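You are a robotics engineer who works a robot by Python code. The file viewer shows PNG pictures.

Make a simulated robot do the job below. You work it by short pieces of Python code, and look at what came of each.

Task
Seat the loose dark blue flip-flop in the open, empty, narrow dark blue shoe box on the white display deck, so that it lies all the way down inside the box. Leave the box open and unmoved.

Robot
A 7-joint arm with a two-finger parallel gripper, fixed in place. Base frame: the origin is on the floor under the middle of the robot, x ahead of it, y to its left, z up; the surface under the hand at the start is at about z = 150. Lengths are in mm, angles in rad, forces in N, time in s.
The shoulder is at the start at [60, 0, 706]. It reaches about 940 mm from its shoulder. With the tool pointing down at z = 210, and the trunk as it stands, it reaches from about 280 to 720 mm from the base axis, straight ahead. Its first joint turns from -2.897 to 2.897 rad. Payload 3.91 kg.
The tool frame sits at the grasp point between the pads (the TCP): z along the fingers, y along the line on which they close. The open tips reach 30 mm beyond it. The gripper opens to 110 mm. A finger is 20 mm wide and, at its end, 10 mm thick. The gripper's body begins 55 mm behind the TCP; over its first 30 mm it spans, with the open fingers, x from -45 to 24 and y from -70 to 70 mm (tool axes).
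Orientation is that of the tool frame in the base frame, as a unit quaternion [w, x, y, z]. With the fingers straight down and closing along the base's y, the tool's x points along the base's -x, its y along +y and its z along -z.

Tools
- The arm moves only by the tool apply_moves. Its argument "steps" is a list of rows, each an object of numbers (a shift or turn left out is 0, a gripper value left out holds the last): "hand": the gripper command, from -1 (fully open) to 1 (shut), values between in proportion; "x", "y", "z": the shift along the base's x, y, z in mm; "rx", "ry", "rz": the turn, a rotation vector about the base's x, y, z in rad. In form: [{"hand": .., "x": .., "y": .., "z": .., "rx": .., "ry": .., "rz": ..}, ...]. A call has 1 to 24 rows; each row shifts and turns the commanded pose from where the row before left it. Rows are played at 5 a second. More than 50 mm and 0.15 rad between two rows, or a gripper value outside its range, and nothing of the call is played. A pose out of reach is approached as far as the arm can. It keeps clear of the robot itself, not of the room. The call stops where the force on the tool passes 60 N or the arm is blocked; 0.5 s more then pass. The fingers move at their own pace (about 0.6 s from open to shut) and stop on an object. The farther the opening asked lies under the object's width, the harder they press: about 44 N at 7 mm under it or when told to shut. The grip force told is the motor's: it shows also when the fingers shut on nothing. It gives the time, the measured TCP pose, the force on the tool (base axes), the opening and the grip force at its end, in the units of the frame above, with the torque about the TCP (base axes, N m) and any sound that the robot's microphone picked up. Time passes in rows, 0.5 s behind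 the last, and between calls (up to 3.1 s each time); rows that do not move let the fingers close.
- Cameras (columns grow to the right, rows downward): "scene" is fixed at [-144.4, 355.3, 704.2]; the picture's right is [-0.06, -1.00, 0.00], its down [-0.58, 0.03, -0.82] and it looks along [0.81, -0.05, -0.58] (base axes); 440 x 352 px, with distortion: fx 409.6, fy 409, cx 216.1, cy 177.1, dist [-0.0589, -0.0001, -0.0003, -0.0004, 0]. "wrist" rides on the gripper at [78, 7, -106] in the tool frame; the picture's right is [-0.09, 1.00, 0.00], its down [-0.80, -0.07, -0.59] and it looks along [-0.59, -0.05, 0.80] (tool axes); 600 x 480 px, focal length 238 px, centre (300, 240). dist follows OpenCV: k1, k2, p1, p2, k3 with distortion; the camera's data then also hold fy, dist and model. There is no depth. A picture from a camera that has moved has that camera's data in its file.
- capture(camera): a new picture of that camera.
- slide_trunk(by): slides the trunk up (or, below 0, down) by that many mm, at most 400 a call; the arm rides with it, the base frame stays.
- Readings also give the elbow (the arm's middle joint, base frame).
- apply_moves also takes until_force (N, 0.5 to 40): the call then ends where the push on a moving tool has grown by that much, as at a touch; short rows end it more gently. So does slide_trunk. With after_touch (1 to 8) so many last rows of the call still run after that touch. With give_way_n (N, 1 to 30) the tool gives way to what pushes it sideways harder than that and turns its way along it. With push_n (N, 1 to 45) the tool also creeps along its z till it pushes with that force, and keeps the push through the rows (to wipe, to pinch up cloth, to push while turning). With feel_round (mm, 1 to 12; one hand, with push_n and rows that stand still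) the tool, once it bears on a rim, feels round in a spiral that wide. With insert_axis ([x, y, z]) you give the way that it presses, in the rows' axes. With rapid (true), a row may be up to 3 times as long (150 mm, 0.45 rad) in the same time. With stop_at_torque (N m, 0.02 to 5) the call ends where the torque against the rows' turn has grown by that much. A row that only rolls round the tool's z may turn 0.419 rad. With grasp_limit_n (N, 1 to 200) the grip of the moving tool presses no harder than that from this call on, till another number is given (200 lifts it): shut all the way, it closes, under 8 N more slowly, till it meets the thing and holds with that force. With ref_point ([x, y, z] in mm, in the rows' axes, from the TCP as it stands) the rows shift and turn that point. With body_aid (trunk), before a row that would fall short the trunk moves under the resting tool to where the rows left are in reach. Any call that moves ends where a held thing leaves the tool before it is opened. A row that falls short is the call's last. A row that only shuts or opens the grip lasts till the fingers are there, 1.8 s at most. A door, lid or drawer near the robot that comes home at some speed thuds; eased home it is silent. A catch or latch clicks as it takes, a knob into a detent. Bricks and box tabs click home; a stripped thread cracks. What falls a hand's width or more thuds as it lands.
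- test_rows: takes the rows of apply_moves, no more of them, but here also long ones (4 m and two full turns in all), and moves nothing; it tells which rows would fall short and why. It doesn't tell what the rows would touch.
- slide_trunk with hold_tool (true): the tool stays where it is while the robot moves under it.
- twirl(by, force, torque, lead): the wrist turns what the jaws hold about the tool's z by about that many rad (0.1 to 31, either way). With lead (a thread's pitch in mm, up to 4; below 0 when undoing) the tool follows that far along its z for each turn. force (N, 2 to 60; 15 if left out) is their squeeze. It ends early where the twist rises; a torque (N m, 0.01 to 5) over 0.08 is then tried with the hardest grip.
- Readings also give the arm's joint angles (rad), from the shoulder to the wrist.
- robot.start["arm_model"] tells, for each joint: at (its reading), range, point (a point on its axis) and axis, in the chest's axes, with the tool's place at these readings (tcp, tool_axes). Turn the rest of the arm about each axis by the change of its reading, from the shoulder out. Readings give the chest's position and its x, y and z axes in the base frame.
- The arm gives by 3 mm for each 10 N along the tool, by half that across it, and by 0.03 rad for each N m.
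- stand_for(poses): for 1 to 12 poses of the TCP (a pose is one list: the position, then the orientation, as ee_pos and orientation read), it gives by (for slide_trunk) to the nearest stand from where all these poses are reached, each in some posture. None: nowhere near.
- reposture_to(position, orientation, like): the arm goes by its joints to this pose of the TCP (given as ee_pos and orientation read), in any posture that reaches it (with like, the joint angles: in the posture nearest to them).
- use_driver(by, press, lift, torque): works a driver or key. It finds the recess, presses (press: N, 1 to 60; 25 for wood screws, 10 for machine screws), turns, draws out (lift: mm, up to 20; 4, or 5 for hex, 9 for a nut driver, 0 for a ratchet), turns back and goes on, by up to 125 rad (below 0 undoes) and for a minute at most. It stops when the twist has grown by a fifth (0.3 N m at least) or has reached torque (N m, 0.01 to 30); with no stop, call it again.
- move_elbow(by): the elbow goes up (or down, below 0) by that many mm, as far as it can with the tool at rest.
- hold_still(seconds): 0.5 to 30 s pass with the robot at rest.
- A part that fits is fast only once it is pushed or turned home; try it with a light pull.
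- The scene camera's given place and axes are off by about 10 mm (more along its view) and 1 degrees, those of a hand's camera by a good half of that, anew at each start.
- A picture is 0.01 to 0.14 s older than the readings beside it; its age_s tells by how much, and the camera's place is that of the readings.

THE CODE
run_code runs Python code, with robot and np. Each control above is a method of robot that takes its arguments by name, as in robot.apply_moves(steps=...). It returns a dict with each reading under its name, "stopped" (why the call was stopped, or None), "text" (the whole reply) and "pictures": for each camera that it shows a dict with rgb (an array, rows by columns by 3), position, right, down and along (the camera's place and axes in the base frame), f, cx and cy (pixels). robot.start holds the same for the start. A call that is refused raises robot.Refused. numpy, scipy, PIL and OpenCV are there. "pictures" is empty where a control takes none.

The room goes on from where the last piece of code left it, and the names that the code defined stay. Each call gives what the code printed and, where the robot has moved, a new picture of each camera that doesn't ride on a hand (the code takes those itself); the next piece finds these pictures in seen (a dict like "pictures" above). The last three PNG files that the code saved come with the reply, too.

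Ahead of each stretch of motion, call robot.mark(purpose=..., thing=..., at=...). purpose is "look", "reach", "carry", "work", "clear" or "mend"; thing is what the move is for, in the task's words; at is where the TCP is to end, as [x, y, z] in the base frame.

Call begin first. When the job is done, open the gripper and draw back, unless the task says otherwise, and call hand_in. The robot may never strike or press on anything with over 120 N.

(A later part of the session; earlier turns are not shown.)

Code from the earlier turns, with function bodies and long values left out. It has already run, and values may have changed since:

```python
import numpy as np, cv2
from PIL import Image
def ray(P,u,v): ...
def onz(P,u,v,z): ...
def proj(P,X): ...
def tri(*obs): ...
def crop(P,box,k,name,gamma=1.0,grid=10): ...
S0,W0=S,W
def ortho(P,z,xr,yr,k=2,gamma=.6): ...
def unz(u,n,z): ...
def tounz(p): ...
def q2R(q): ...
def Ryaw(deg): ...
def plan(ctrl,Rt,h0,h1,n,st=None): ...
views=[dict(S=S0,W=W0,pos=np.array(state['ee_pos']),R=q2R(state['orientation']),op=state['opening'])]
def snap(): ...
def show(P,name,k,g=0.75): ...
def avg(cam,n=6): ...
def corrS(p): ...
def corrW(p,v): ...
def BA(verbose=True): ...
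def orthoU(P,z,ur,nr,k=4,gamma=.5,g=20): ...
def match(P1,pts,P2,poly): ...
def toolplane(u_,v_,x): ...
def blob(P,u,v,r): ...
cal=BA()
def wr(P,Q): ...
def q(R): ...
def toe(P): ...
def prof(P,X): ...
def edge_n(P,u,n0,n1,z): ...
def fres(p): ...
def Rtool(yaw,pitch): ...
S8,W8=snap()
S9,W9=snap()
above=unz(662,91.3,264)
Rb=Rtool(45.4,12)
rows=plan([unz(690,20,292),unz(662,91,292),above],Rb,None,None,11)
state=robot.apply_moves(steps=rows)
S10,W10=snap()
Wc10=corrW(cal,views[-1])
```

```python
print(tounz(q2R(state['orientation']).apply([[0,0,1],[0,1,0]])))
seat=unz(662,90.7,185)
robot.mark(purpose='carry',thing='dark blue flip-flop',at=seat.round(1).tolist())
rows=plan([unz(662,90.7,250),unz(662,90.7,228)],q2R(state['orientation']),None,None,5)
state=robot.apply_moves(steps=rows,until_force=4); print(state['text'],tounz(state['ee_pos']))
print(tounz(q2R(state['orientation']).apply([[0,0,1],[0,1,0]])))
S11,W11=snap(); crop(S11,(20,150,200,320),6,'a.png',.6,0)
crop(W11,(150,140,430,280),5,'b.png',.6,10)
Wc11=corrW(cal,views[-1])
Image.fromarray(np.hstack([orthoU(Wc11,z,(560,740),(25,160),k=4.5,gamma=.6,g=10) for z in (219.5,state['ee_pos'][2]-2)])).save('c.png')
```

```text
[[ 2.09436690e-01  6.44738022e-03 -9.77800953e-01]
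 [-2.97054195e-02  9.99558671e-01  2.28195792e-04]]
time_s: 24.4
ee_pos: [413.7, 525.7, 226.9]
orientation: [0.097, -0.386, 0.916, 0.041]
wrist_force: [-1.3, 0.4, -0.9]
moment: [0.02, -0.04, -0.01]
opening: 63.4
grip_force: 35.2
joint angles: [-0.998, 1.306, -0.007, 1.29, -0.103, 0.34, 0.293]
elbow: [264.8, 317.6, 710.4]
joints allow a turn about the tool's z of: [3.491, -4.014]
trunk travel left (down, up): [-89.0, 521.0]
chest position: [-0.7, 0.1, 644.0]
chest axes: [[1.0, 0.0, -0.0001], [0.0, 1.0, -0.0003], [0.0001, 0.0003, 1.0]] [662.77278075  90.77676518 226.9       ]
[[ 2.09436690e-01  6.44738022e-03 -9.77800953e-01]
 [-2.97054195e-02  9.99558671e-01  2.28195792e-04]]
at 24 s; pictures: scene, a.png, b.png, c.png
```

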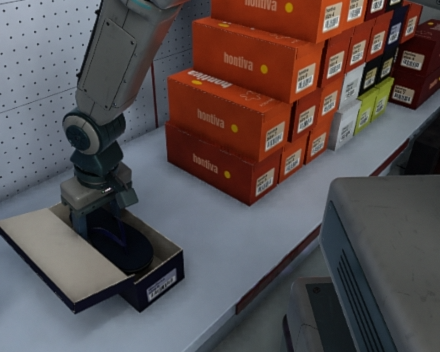

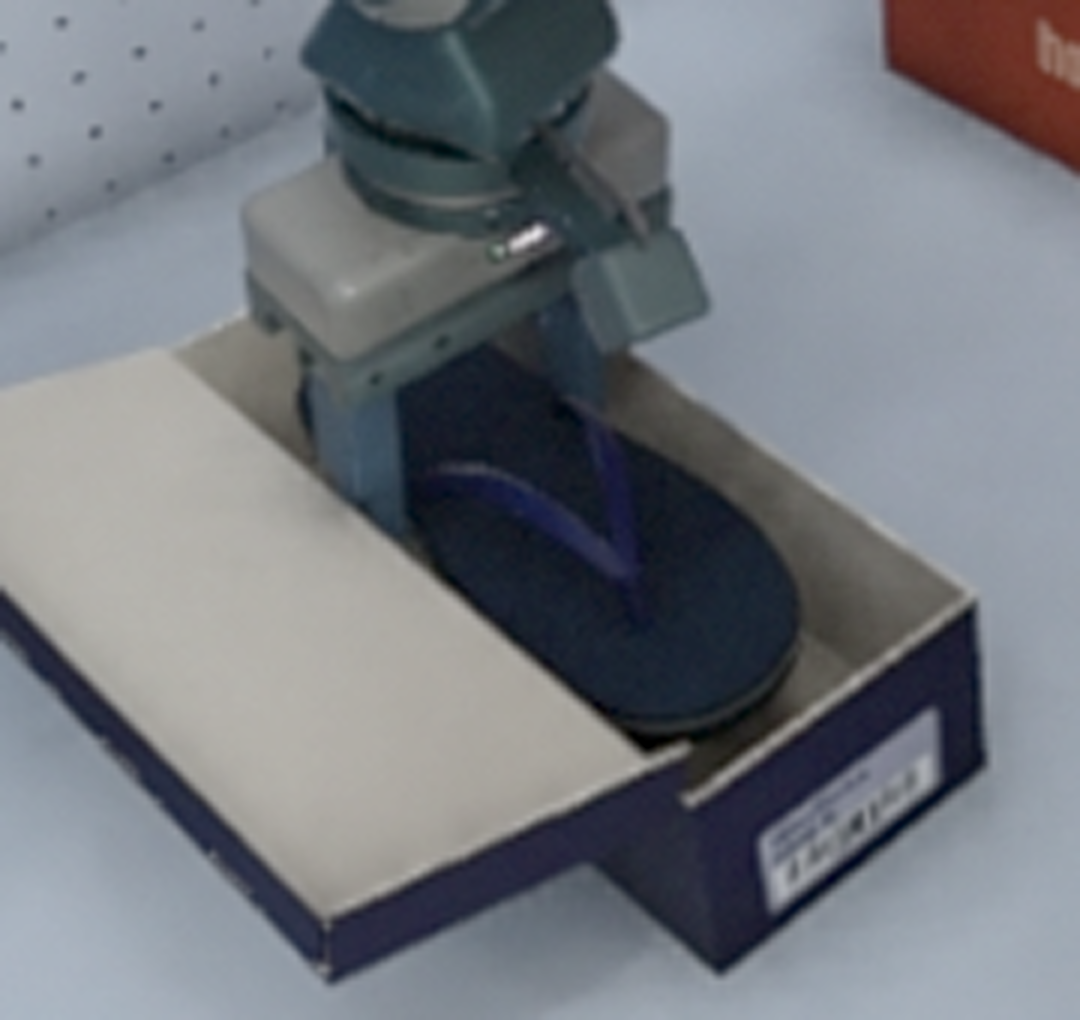

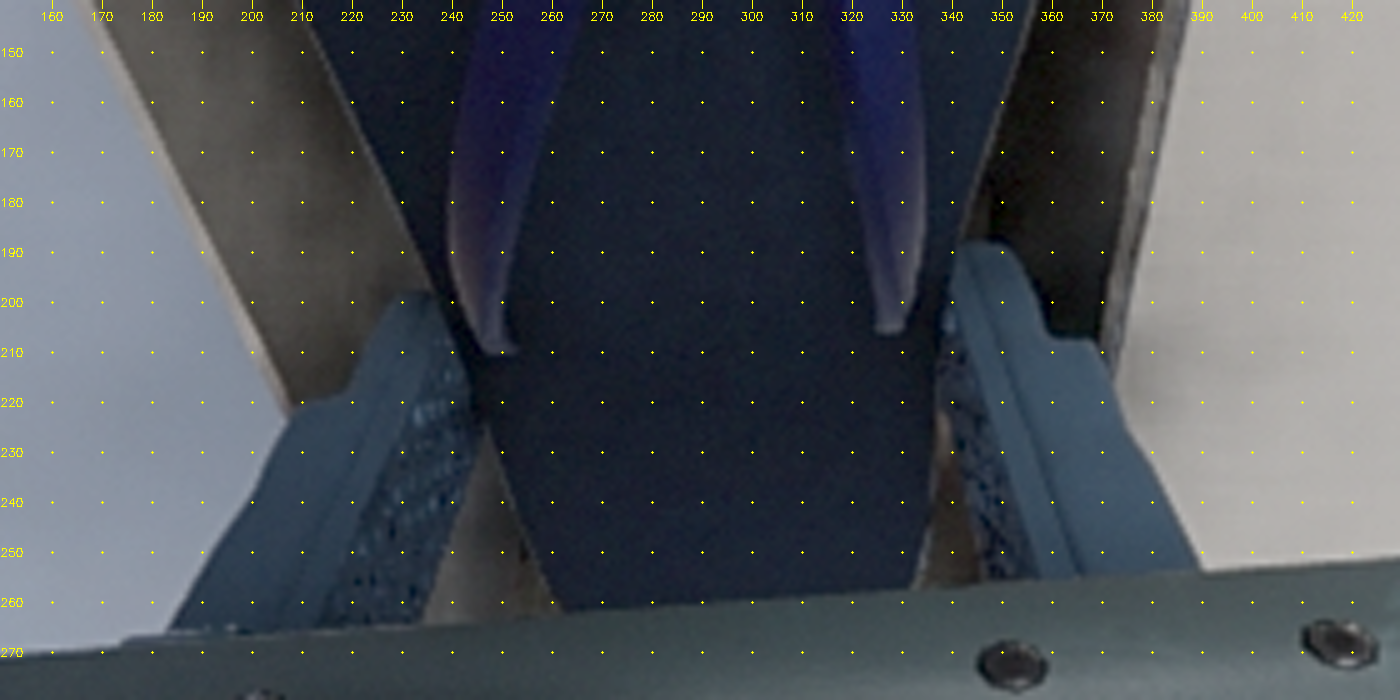

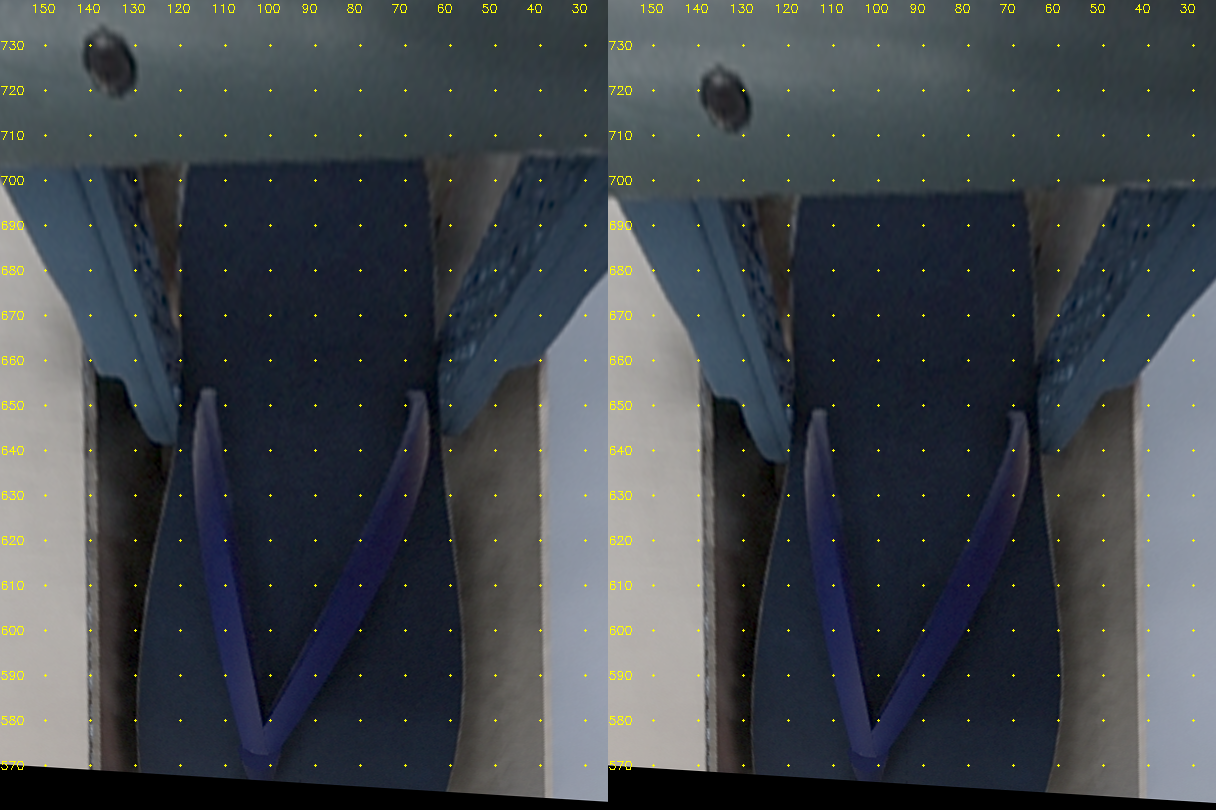

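```python
p=tounz(state['ee_pos'])
rows=plan([unz(p[0],90.4,215),unz(p[0],90.4,184.0)],q2R(state['orientation']),None,None,9)
state=robot.apply_moves(steps=rows,until_force=4); print(state['text'],tounz(state['ee_pos']))
print(tounz(q2R(state['orientation']).apply([[0,0,1],[0,1,0]])))
S12,W12=snap(); crop(S12,(20,150,200,320),6,'a.png',.6,0)
crop(W12,(80,0,500,320),3,'b.png',.55,20)
Wc12=corrW(cal,views[-1])
Image.fromarray(np.hstack([orthoU(Wc12,z,(560,740),(25,160),k=4.5,gamma=.55,g=10) for z in (220.5,163)])).save('c.png')
```

```text
time_s: 27.3
ee_pos: [412.5, 527.3, 186.6]
orientation: [0.096, -0.386, 0.916, 0.04]
wrist_force: [-0.4, 0.1, 0.0]
moment: [-0.01, 0.0, -0.03]
opening: 63.4
grip_force: 34.9
joint angles: [-1.0, 1.403, -0.01, 1.208, -0.103, 0.326, 0.295]
elbow: [264.9, 319.8, 670.2]
joints allow a turn about the tool's z of: [3.491, -4.014]
trunk travel left (down, up): [-89.0, 521.0]
chest position: [-0.7, 0.1, 644.0]
chest axes: [[1.0, 0.0, 0.0], [0.0, 1.0, -0.0003], [0.0, 0.0003, 1.0]]
stopped in row 9: the force on the tool changed by as much as was asked; the commanded pose now lies on the row's line, as far along as the tool got [663.02102638  92.7612989  186.6       ]
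[[ 2.06919836e-01  5.31103750e-03 -9.78343485e-01]
 [-2.95941354e-02  9.99561651e-01 -8.32942891e-04]]
at 27 s; pictures: scene, a.png, b.png, c.png
```

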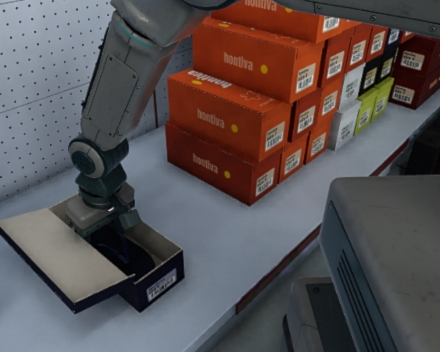

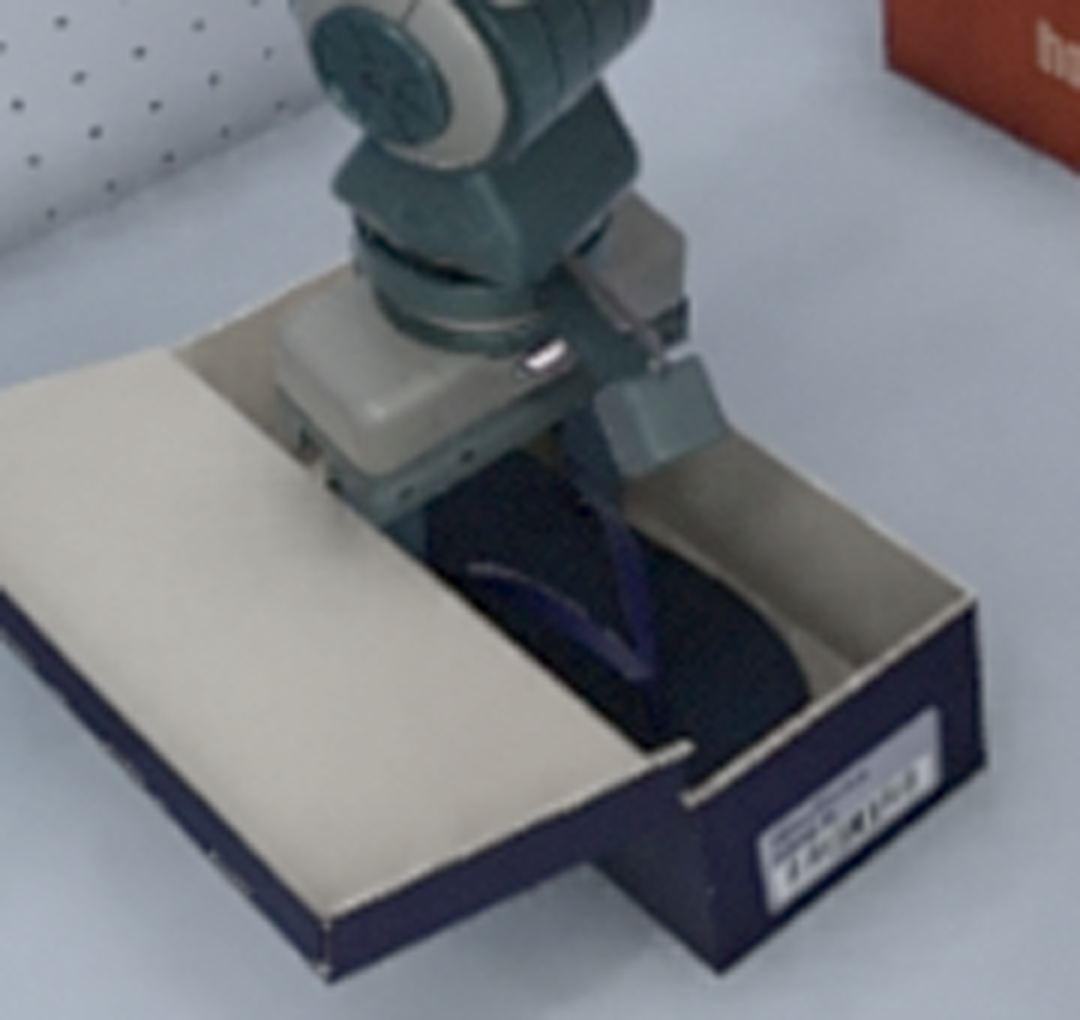

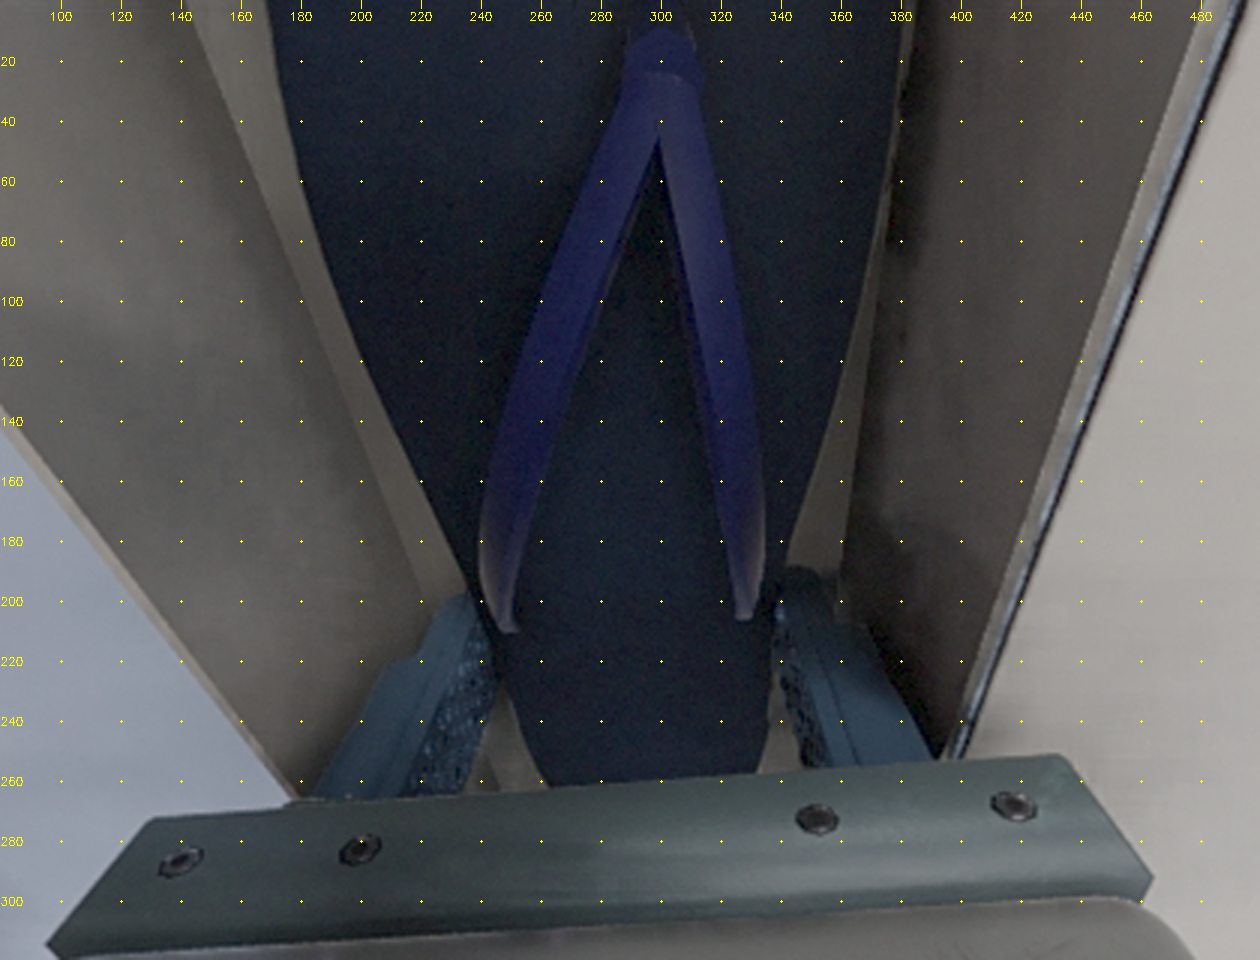

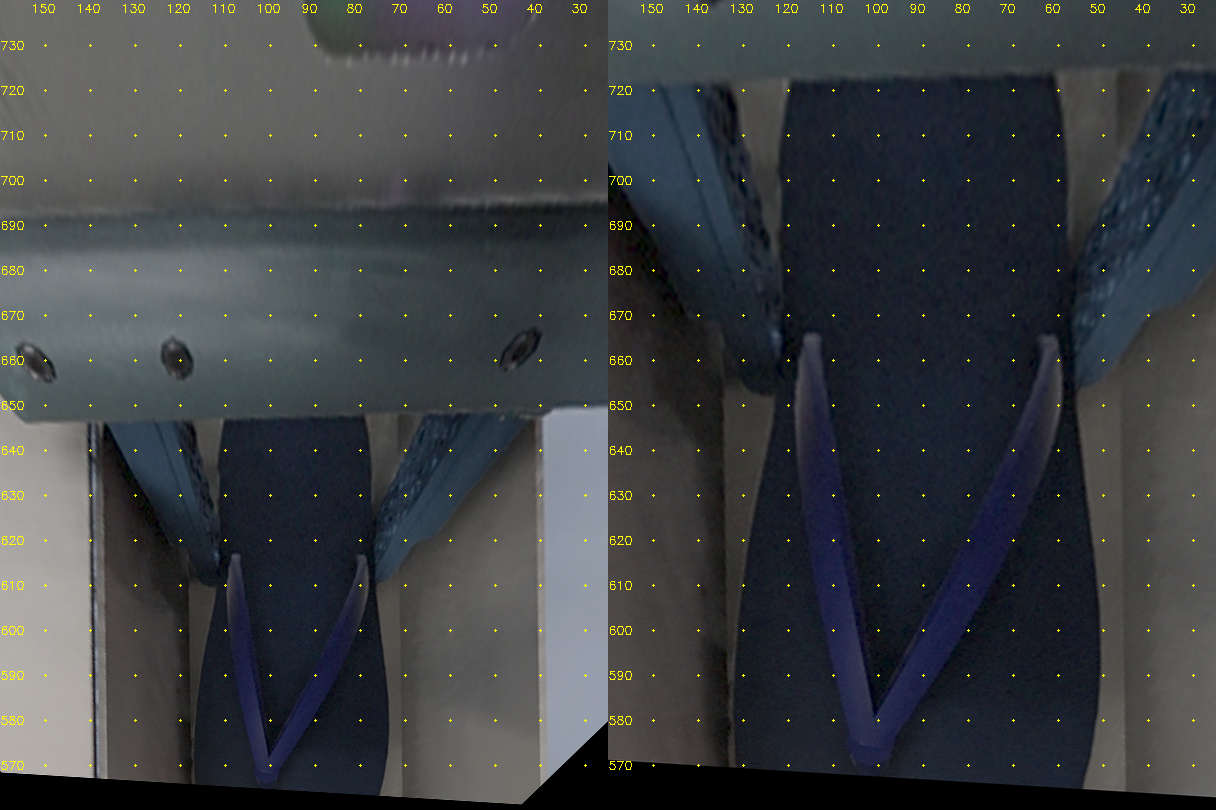

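```python
p=np.array(state['ee_pos'])
robot.mark(purpose='clear',thing='dark blue flip-flop',at=(p+[0,0,75]).round(1).tolist())
hrel=1-66.7/55
state=robot.apply_moves(steps=[dict(hand=hrel)]); print(state['text'],tounz(state['ee_pos']))
S13,W13=snap()
crop(W13,(150,140,430,290),5,'b.png',.5,10); crop(W12,(150,140,430,290),5,'a.png',.5,10)
```

```text
time_s: 27.8
ee_pos: [412.5, 527.3, 186.6]
orientation: [0.096, -0.386, 0.916, 0.04]
wrist_force: [-0.1, -0.4, 0.8]
mean force: [-0.25, -0.05, 0.71]
moment: [0.01, 0.0, 0.0]
opening: 65.5
grip_force: 0.1
joint angles: [-1.0, 1.403, -0.01, 1.206, -0.103, 0.326, 0.297]
elbow: [264.9, 319.8, 670.2]
joints allow a turn about the tool's z of: [3.491, -4.014]
trunk travel left (down, up): [-89.0, 521.0]
chest position: [-0.7, 0.1, 644.0]
chest axes: [[1.0, 0.0, 0.0], [0.0, 1.0, -0.0003], [0.0, 0.0003, 1.0]] [663.02102638  92.7612989  186.6       ]
at 28 s; pictures: scene, b.png, a.png
```

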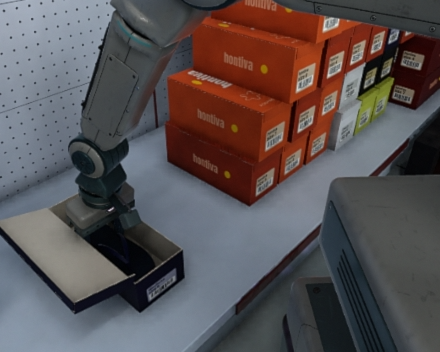

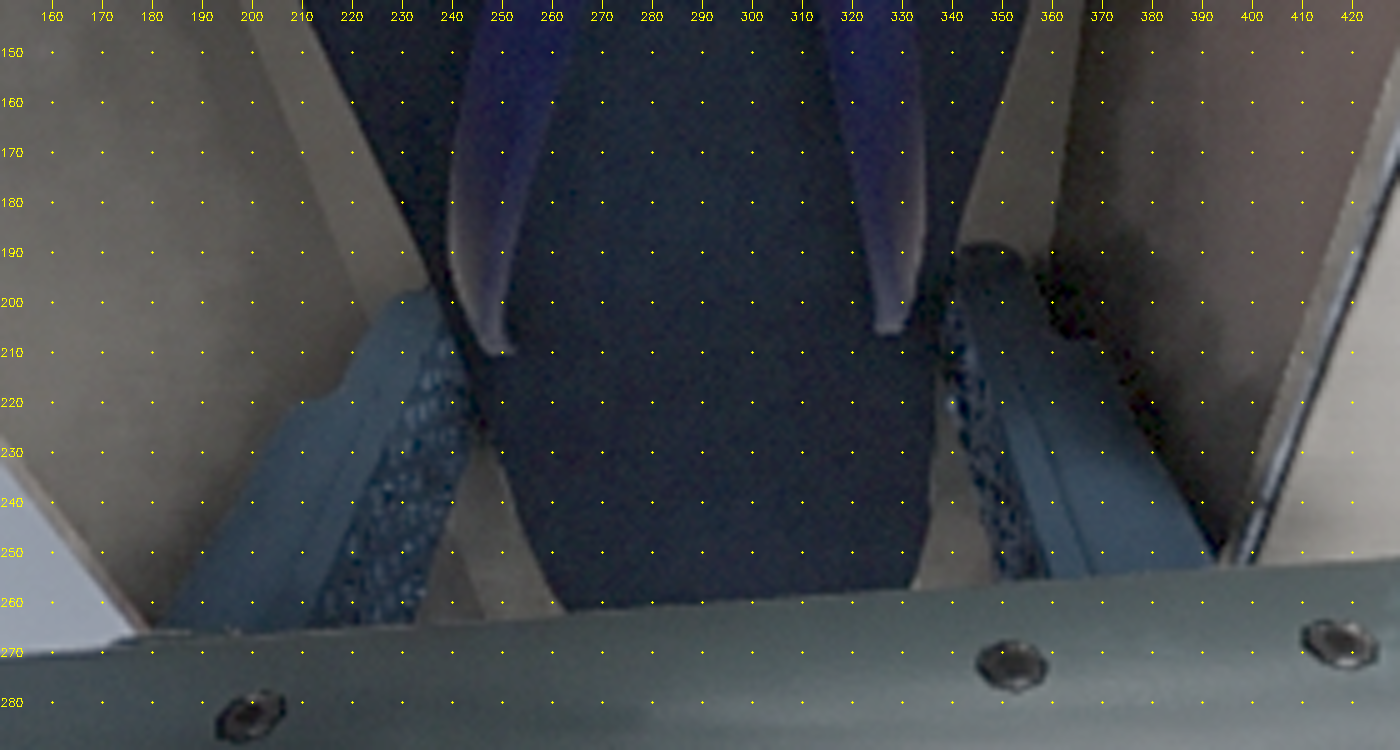

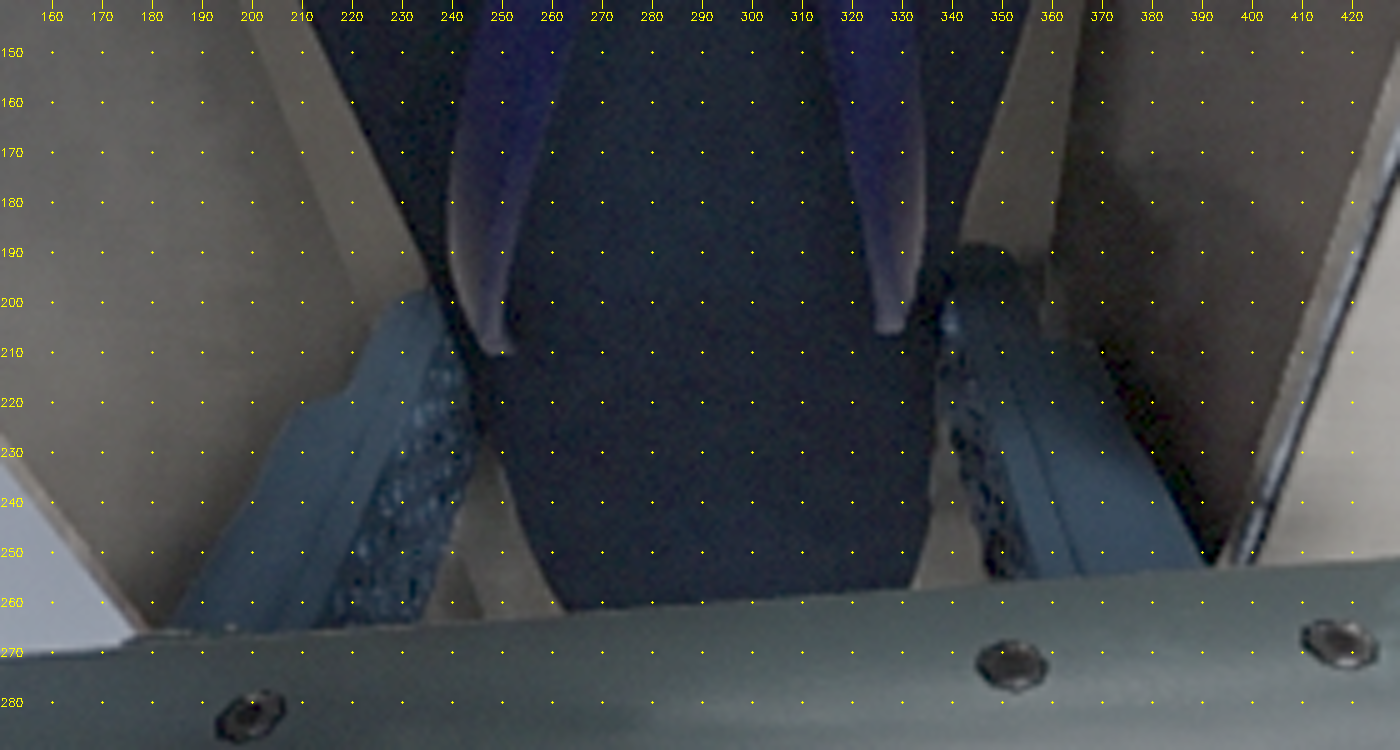

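```python
p=np.array(state['ee_pos'])
up=p+unz(2,-0.5,75)
rows=plan([up],q2R(state['orientation']),None,None,8)
state=robot.apply_moves(steps=rows,until_force=4); print(state['text'],tounz(state['ee_pos']))
S14,W14=snap(); crop(S14,(0,130,200,325),5,'a.png',.6,0); show(W14,'b.png',2,.6)
```

```text
time_s: 31.2
ee_pos: [413.9, 525.6, 262.3]
orientation: [0.097, -0.386, 0.916, 0.041]
wrist_force: [-0.1, -0.9, -0.8]
moment: [0.02, -0.03, -0.01]
opening: 65.5
grip_force: 0.1
joint angles: [-0.997, 1.229, -0.005, 1.342, -0.103, 0.367, 0.288]
elbow: [261.3, 312.9, 738.0]
joints allow a turn about the tool's z of: [3.491, -4.014]
trunk travel left (down, up): [-89.0, 521.0]
chest position: [-0.6, 0.1, 644.0]
chest axes: [[1.0, 0.0, -0.0001], [0.0, 1.0, -0.0004], [0.0001, 0.0004, 1.0]] [662.84718287  90.56589953 262.3       ]
at 31 s; pictures: scene, a.png, b.png
```

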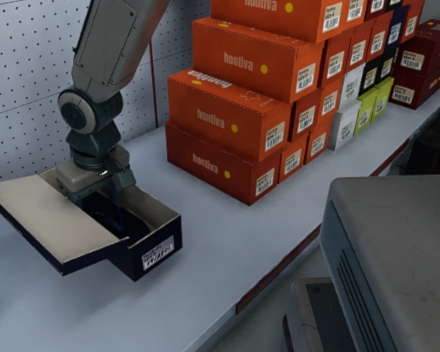

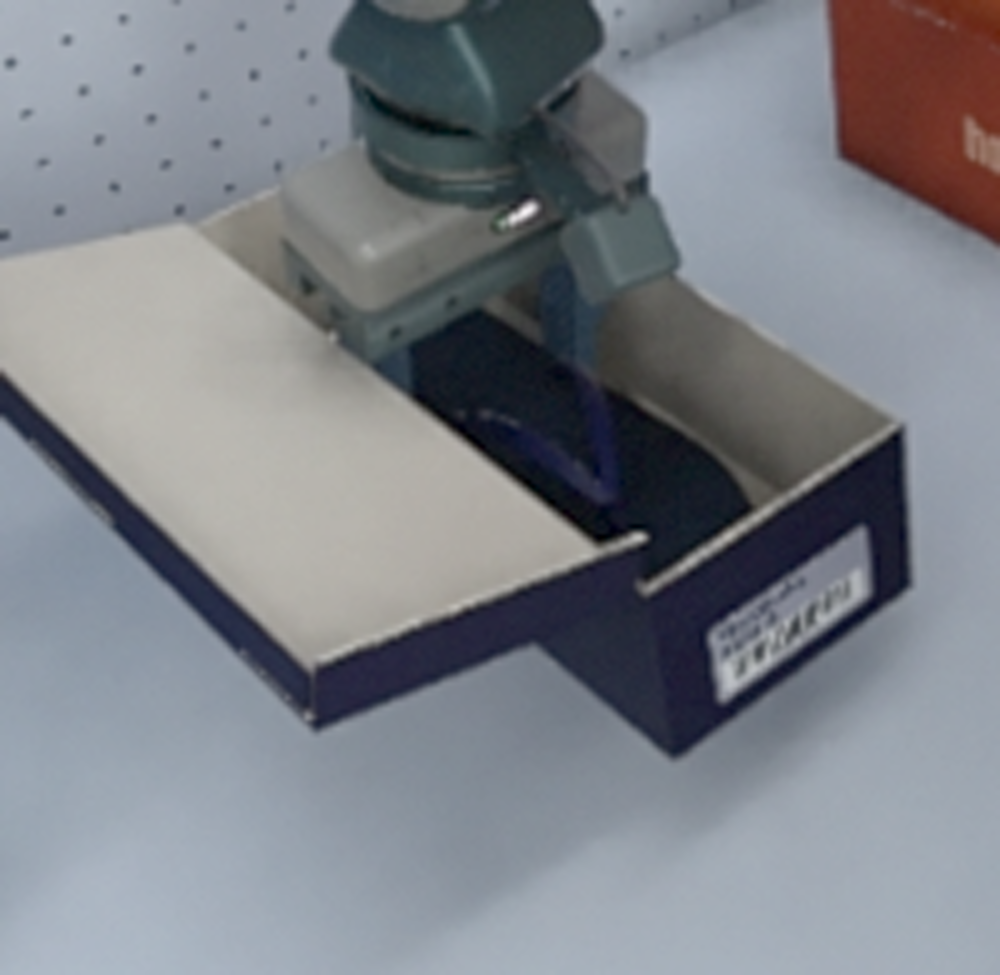

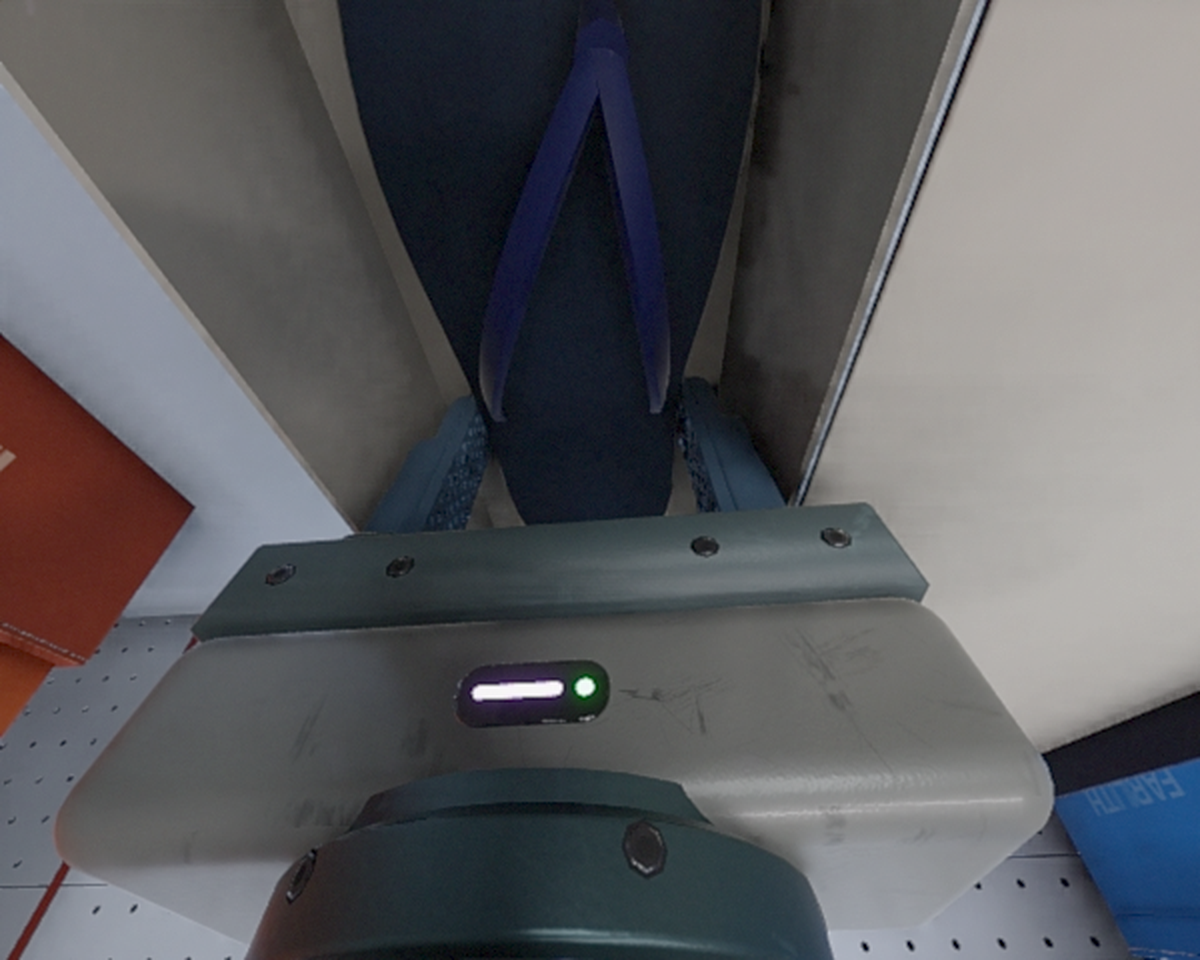

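```python
robot.mark(purpose='mend',thing='dark blue shoe box',at=p.round(1).tolist())
back=[{k:-v for k,v in r.items()} for r in rows[::-1]]
state=robot.apply_moves(steps=back,until_force=5); print(state['text'],tounz(state['ee_pos']))
S15,W15=snap(); crop(S15,(0,175,200,325),7,'a.png',.7); show(W15,'b.png',2,.6)
def shift(Pa,Pb,box):
    x0,y0,x1,y1=box
    a=Pa['rgb'].astype(np.float32).mean(2)[y0:y1,x0:x1]; b=Pb['rgb'].astype(np.float32).mean(2)[y0:y1,x0:x1]
    w=np.eye(2,3,dtype=np.float32); cc,w=cv2.findTransformECC(a,b,w,cv2.MOTION_TRANSLATION,(3,100,1e-5),None,3); return w[:,2].round(2),round(cc,3)
boxes=[(170,238,196,290),(125,295,155,322),(60,290,90,322),(30,198,55,215)]
print([shift(S0,S15,b) for b in boxes])
```

```text
time_s: 34.7
ee_pos: [410.3, 525.5, 187.0]
orientation: [0.097, -0.386, 0.916, 0.041]
wrist_force: [0.9, 0.4, -0.3]
moment: [-0.02, -0.02, 0.05]
opening: 65.5
grip_force: 0.0
joint angles: [-1.002, 1.403, -0.012, 1.211, -0.101, 0.323, 0.297]
elbow: [266.2, 322.7, 670.0]
joints allow a turn about the tool's z of: [3.491, -4.014]
trunk travel left (down, up): [-89.0, 521.0]
chest position: [-0.7, 0.1, 644.0]
chest axes: [[1.0, 0.0, -0.0001], [0.0, 1.0, -0.0003], [0.0001, 0.0003, 1.0]] [660.18809376  92.99473568 187.        ]
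[(array([0.17, 0.24], dtype=float32), 0.99), (array([0.14, 0.29], dtype=float32), 0.988), (array([0.26, 0.54], dtype=float32), 0.993), (array([-0.37,  0.33], dtype=float32), 0.891)]
at 35 s; pictures: scene, a.png, b.png
```

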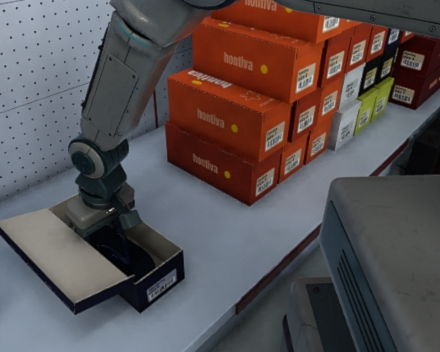

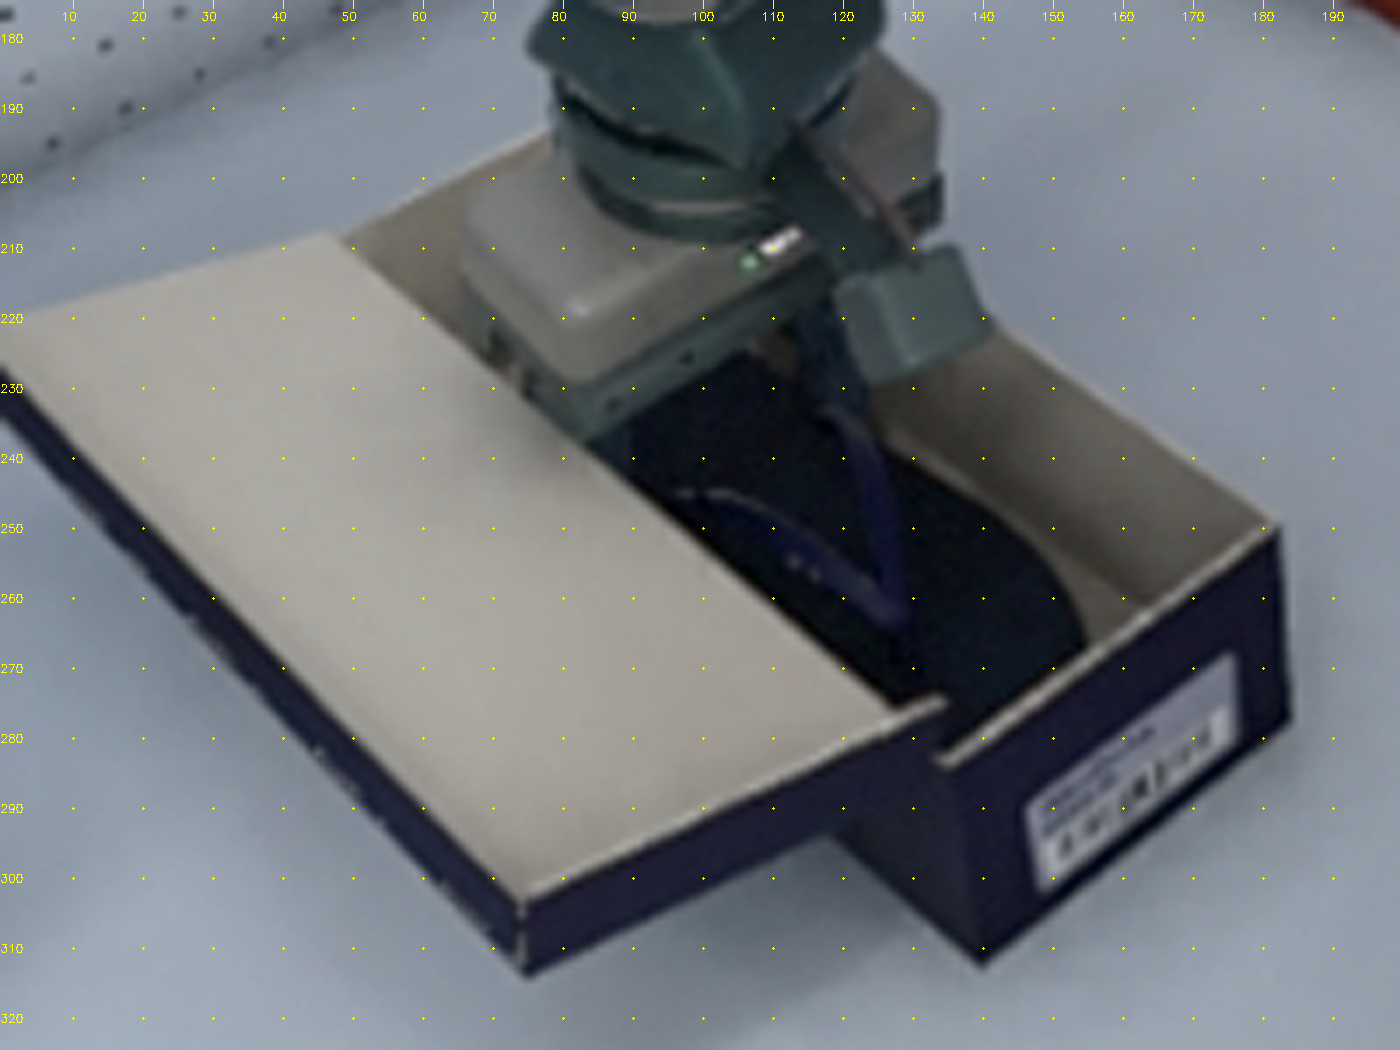

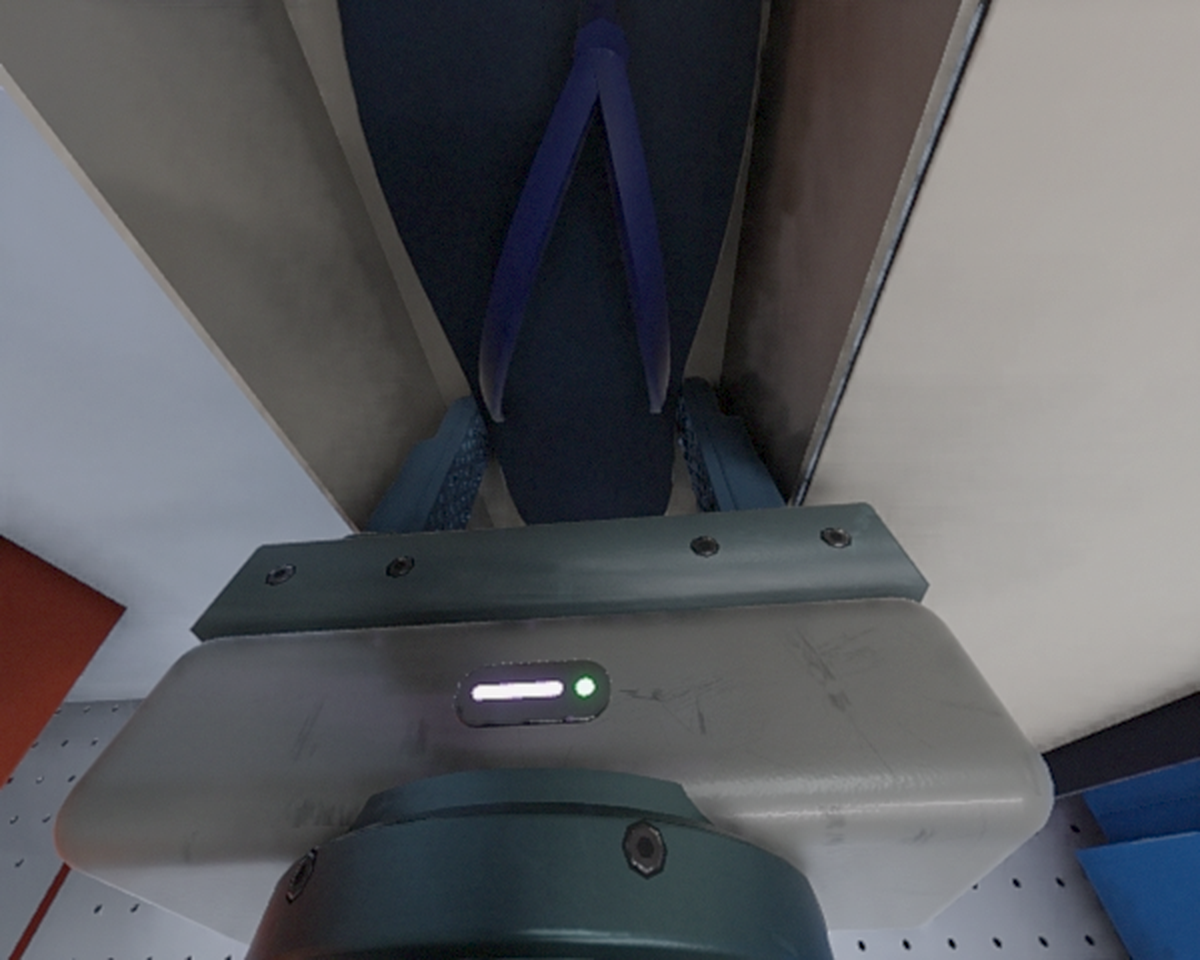

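```python
state=robot.apply_moves(steps=[dict(hand=1-61.2/55)]); print(state['opening'],state['grip_force'],state['stopped'])
o1,f1=state['opening'],state['grip_force']
if f1<33: print('free width about',o1+(o1-63.4)*f1/(35.2-f1))
```

```text
64.0 18.9 None
free width about 64.69570552147239
at 35 s; pictures: scene
```

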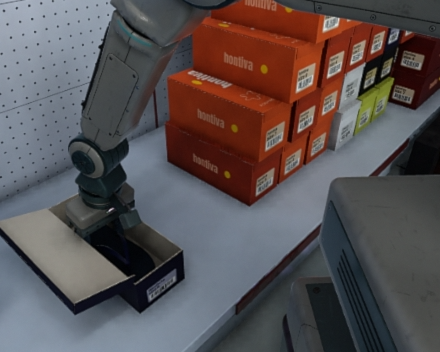

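```python
state=robot.apply_moves(steps=[dict(hand=1-65.0/55)]); print(state['opening'],state['grip_force'],state['stopped'])
S16,W16=snap()
if 64.6<state['opening']<65.3 and state['grip_force']<1:
    p2=np.array(state['ee_pos'])
    robot.mark(purpose='clear',thing='dark blue flip-flop',at=(p2+[0,0,75]).round(1).tolist())
    state=robot.apply_moves(steps=[dict(z=3.5)]*4,until_force=4); print(state['text'],tounz(state['ee_pos']))
    S17,W17=snap(); crop(S17,(0,175,200,325),7,'a.png',.7); show(W17,'b.png',2,.6)
    print([shift(S0,S17,b) for b in boxes])
```

```text
64.6 0.4 None
at 36 s; pictures: scene
```

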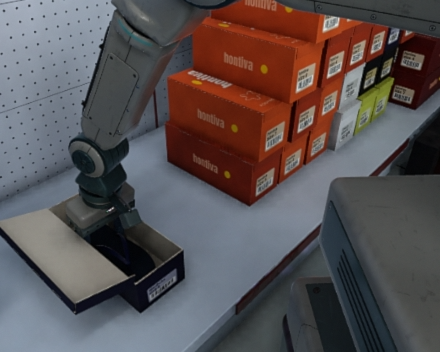

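```python
p2=np.array(state['ee_pos'])
robot.mark(purpose='clear',thing='dark blue flip-flop',at=(p2+[0,0,75]).round(1).tolist())
state=robot.apply_moves(steps=[dict(z=3.5)]*4,until_force=4); print(state['text'],tounz(state['ee_pos']))
S17,W17=snap(); crop(S17,(0,175,200,325),7,'a.png',.7); show(W17,'b.png',2,.6)
print([shift(S0,S17,b) for b in boxes])
```

```text
time_s: 37.1
ee_pos: [413.3, 525.1, 201.1]
orientation: [0.093, -0.387, 0.917, 0.042]
wrist_force: [0.8, 0.2, -1.2]
moment: [0.0, -0.01, -0.05]
opening: 64.6
grip_force: 0.1
joint angles: [-0.991, 1.368, -0.002, 1.236, -0.101, 0.337, 0.286]
elbow: [269.2, 317.2, 683.4]
joints allow a turn about the tool's z of: [3.491, -4.014]
trunk travel left (down, up): [-89.0, 521.0]
chest position: [-0.7, 0.1, 644.0]
chest axes: [[1.0, 0.0001, 0.0], [-0.0001, 1.0, -0.0003], [0.0, 0.0003, 1.0]] [662.06824981  90.62302465 201.1       ]
[(array([ 0.71, -0.18], dtype=float32), 0.993), (array([ 0.78, -0.11], dtype=float32), 0.999), (array([1.2 , 0.03], dtype=float32), 0.996), (array([-0.09,  0.01], dtype=float32), 0.955)]
at 37 s; pictures: scene, a.png, b.png
```

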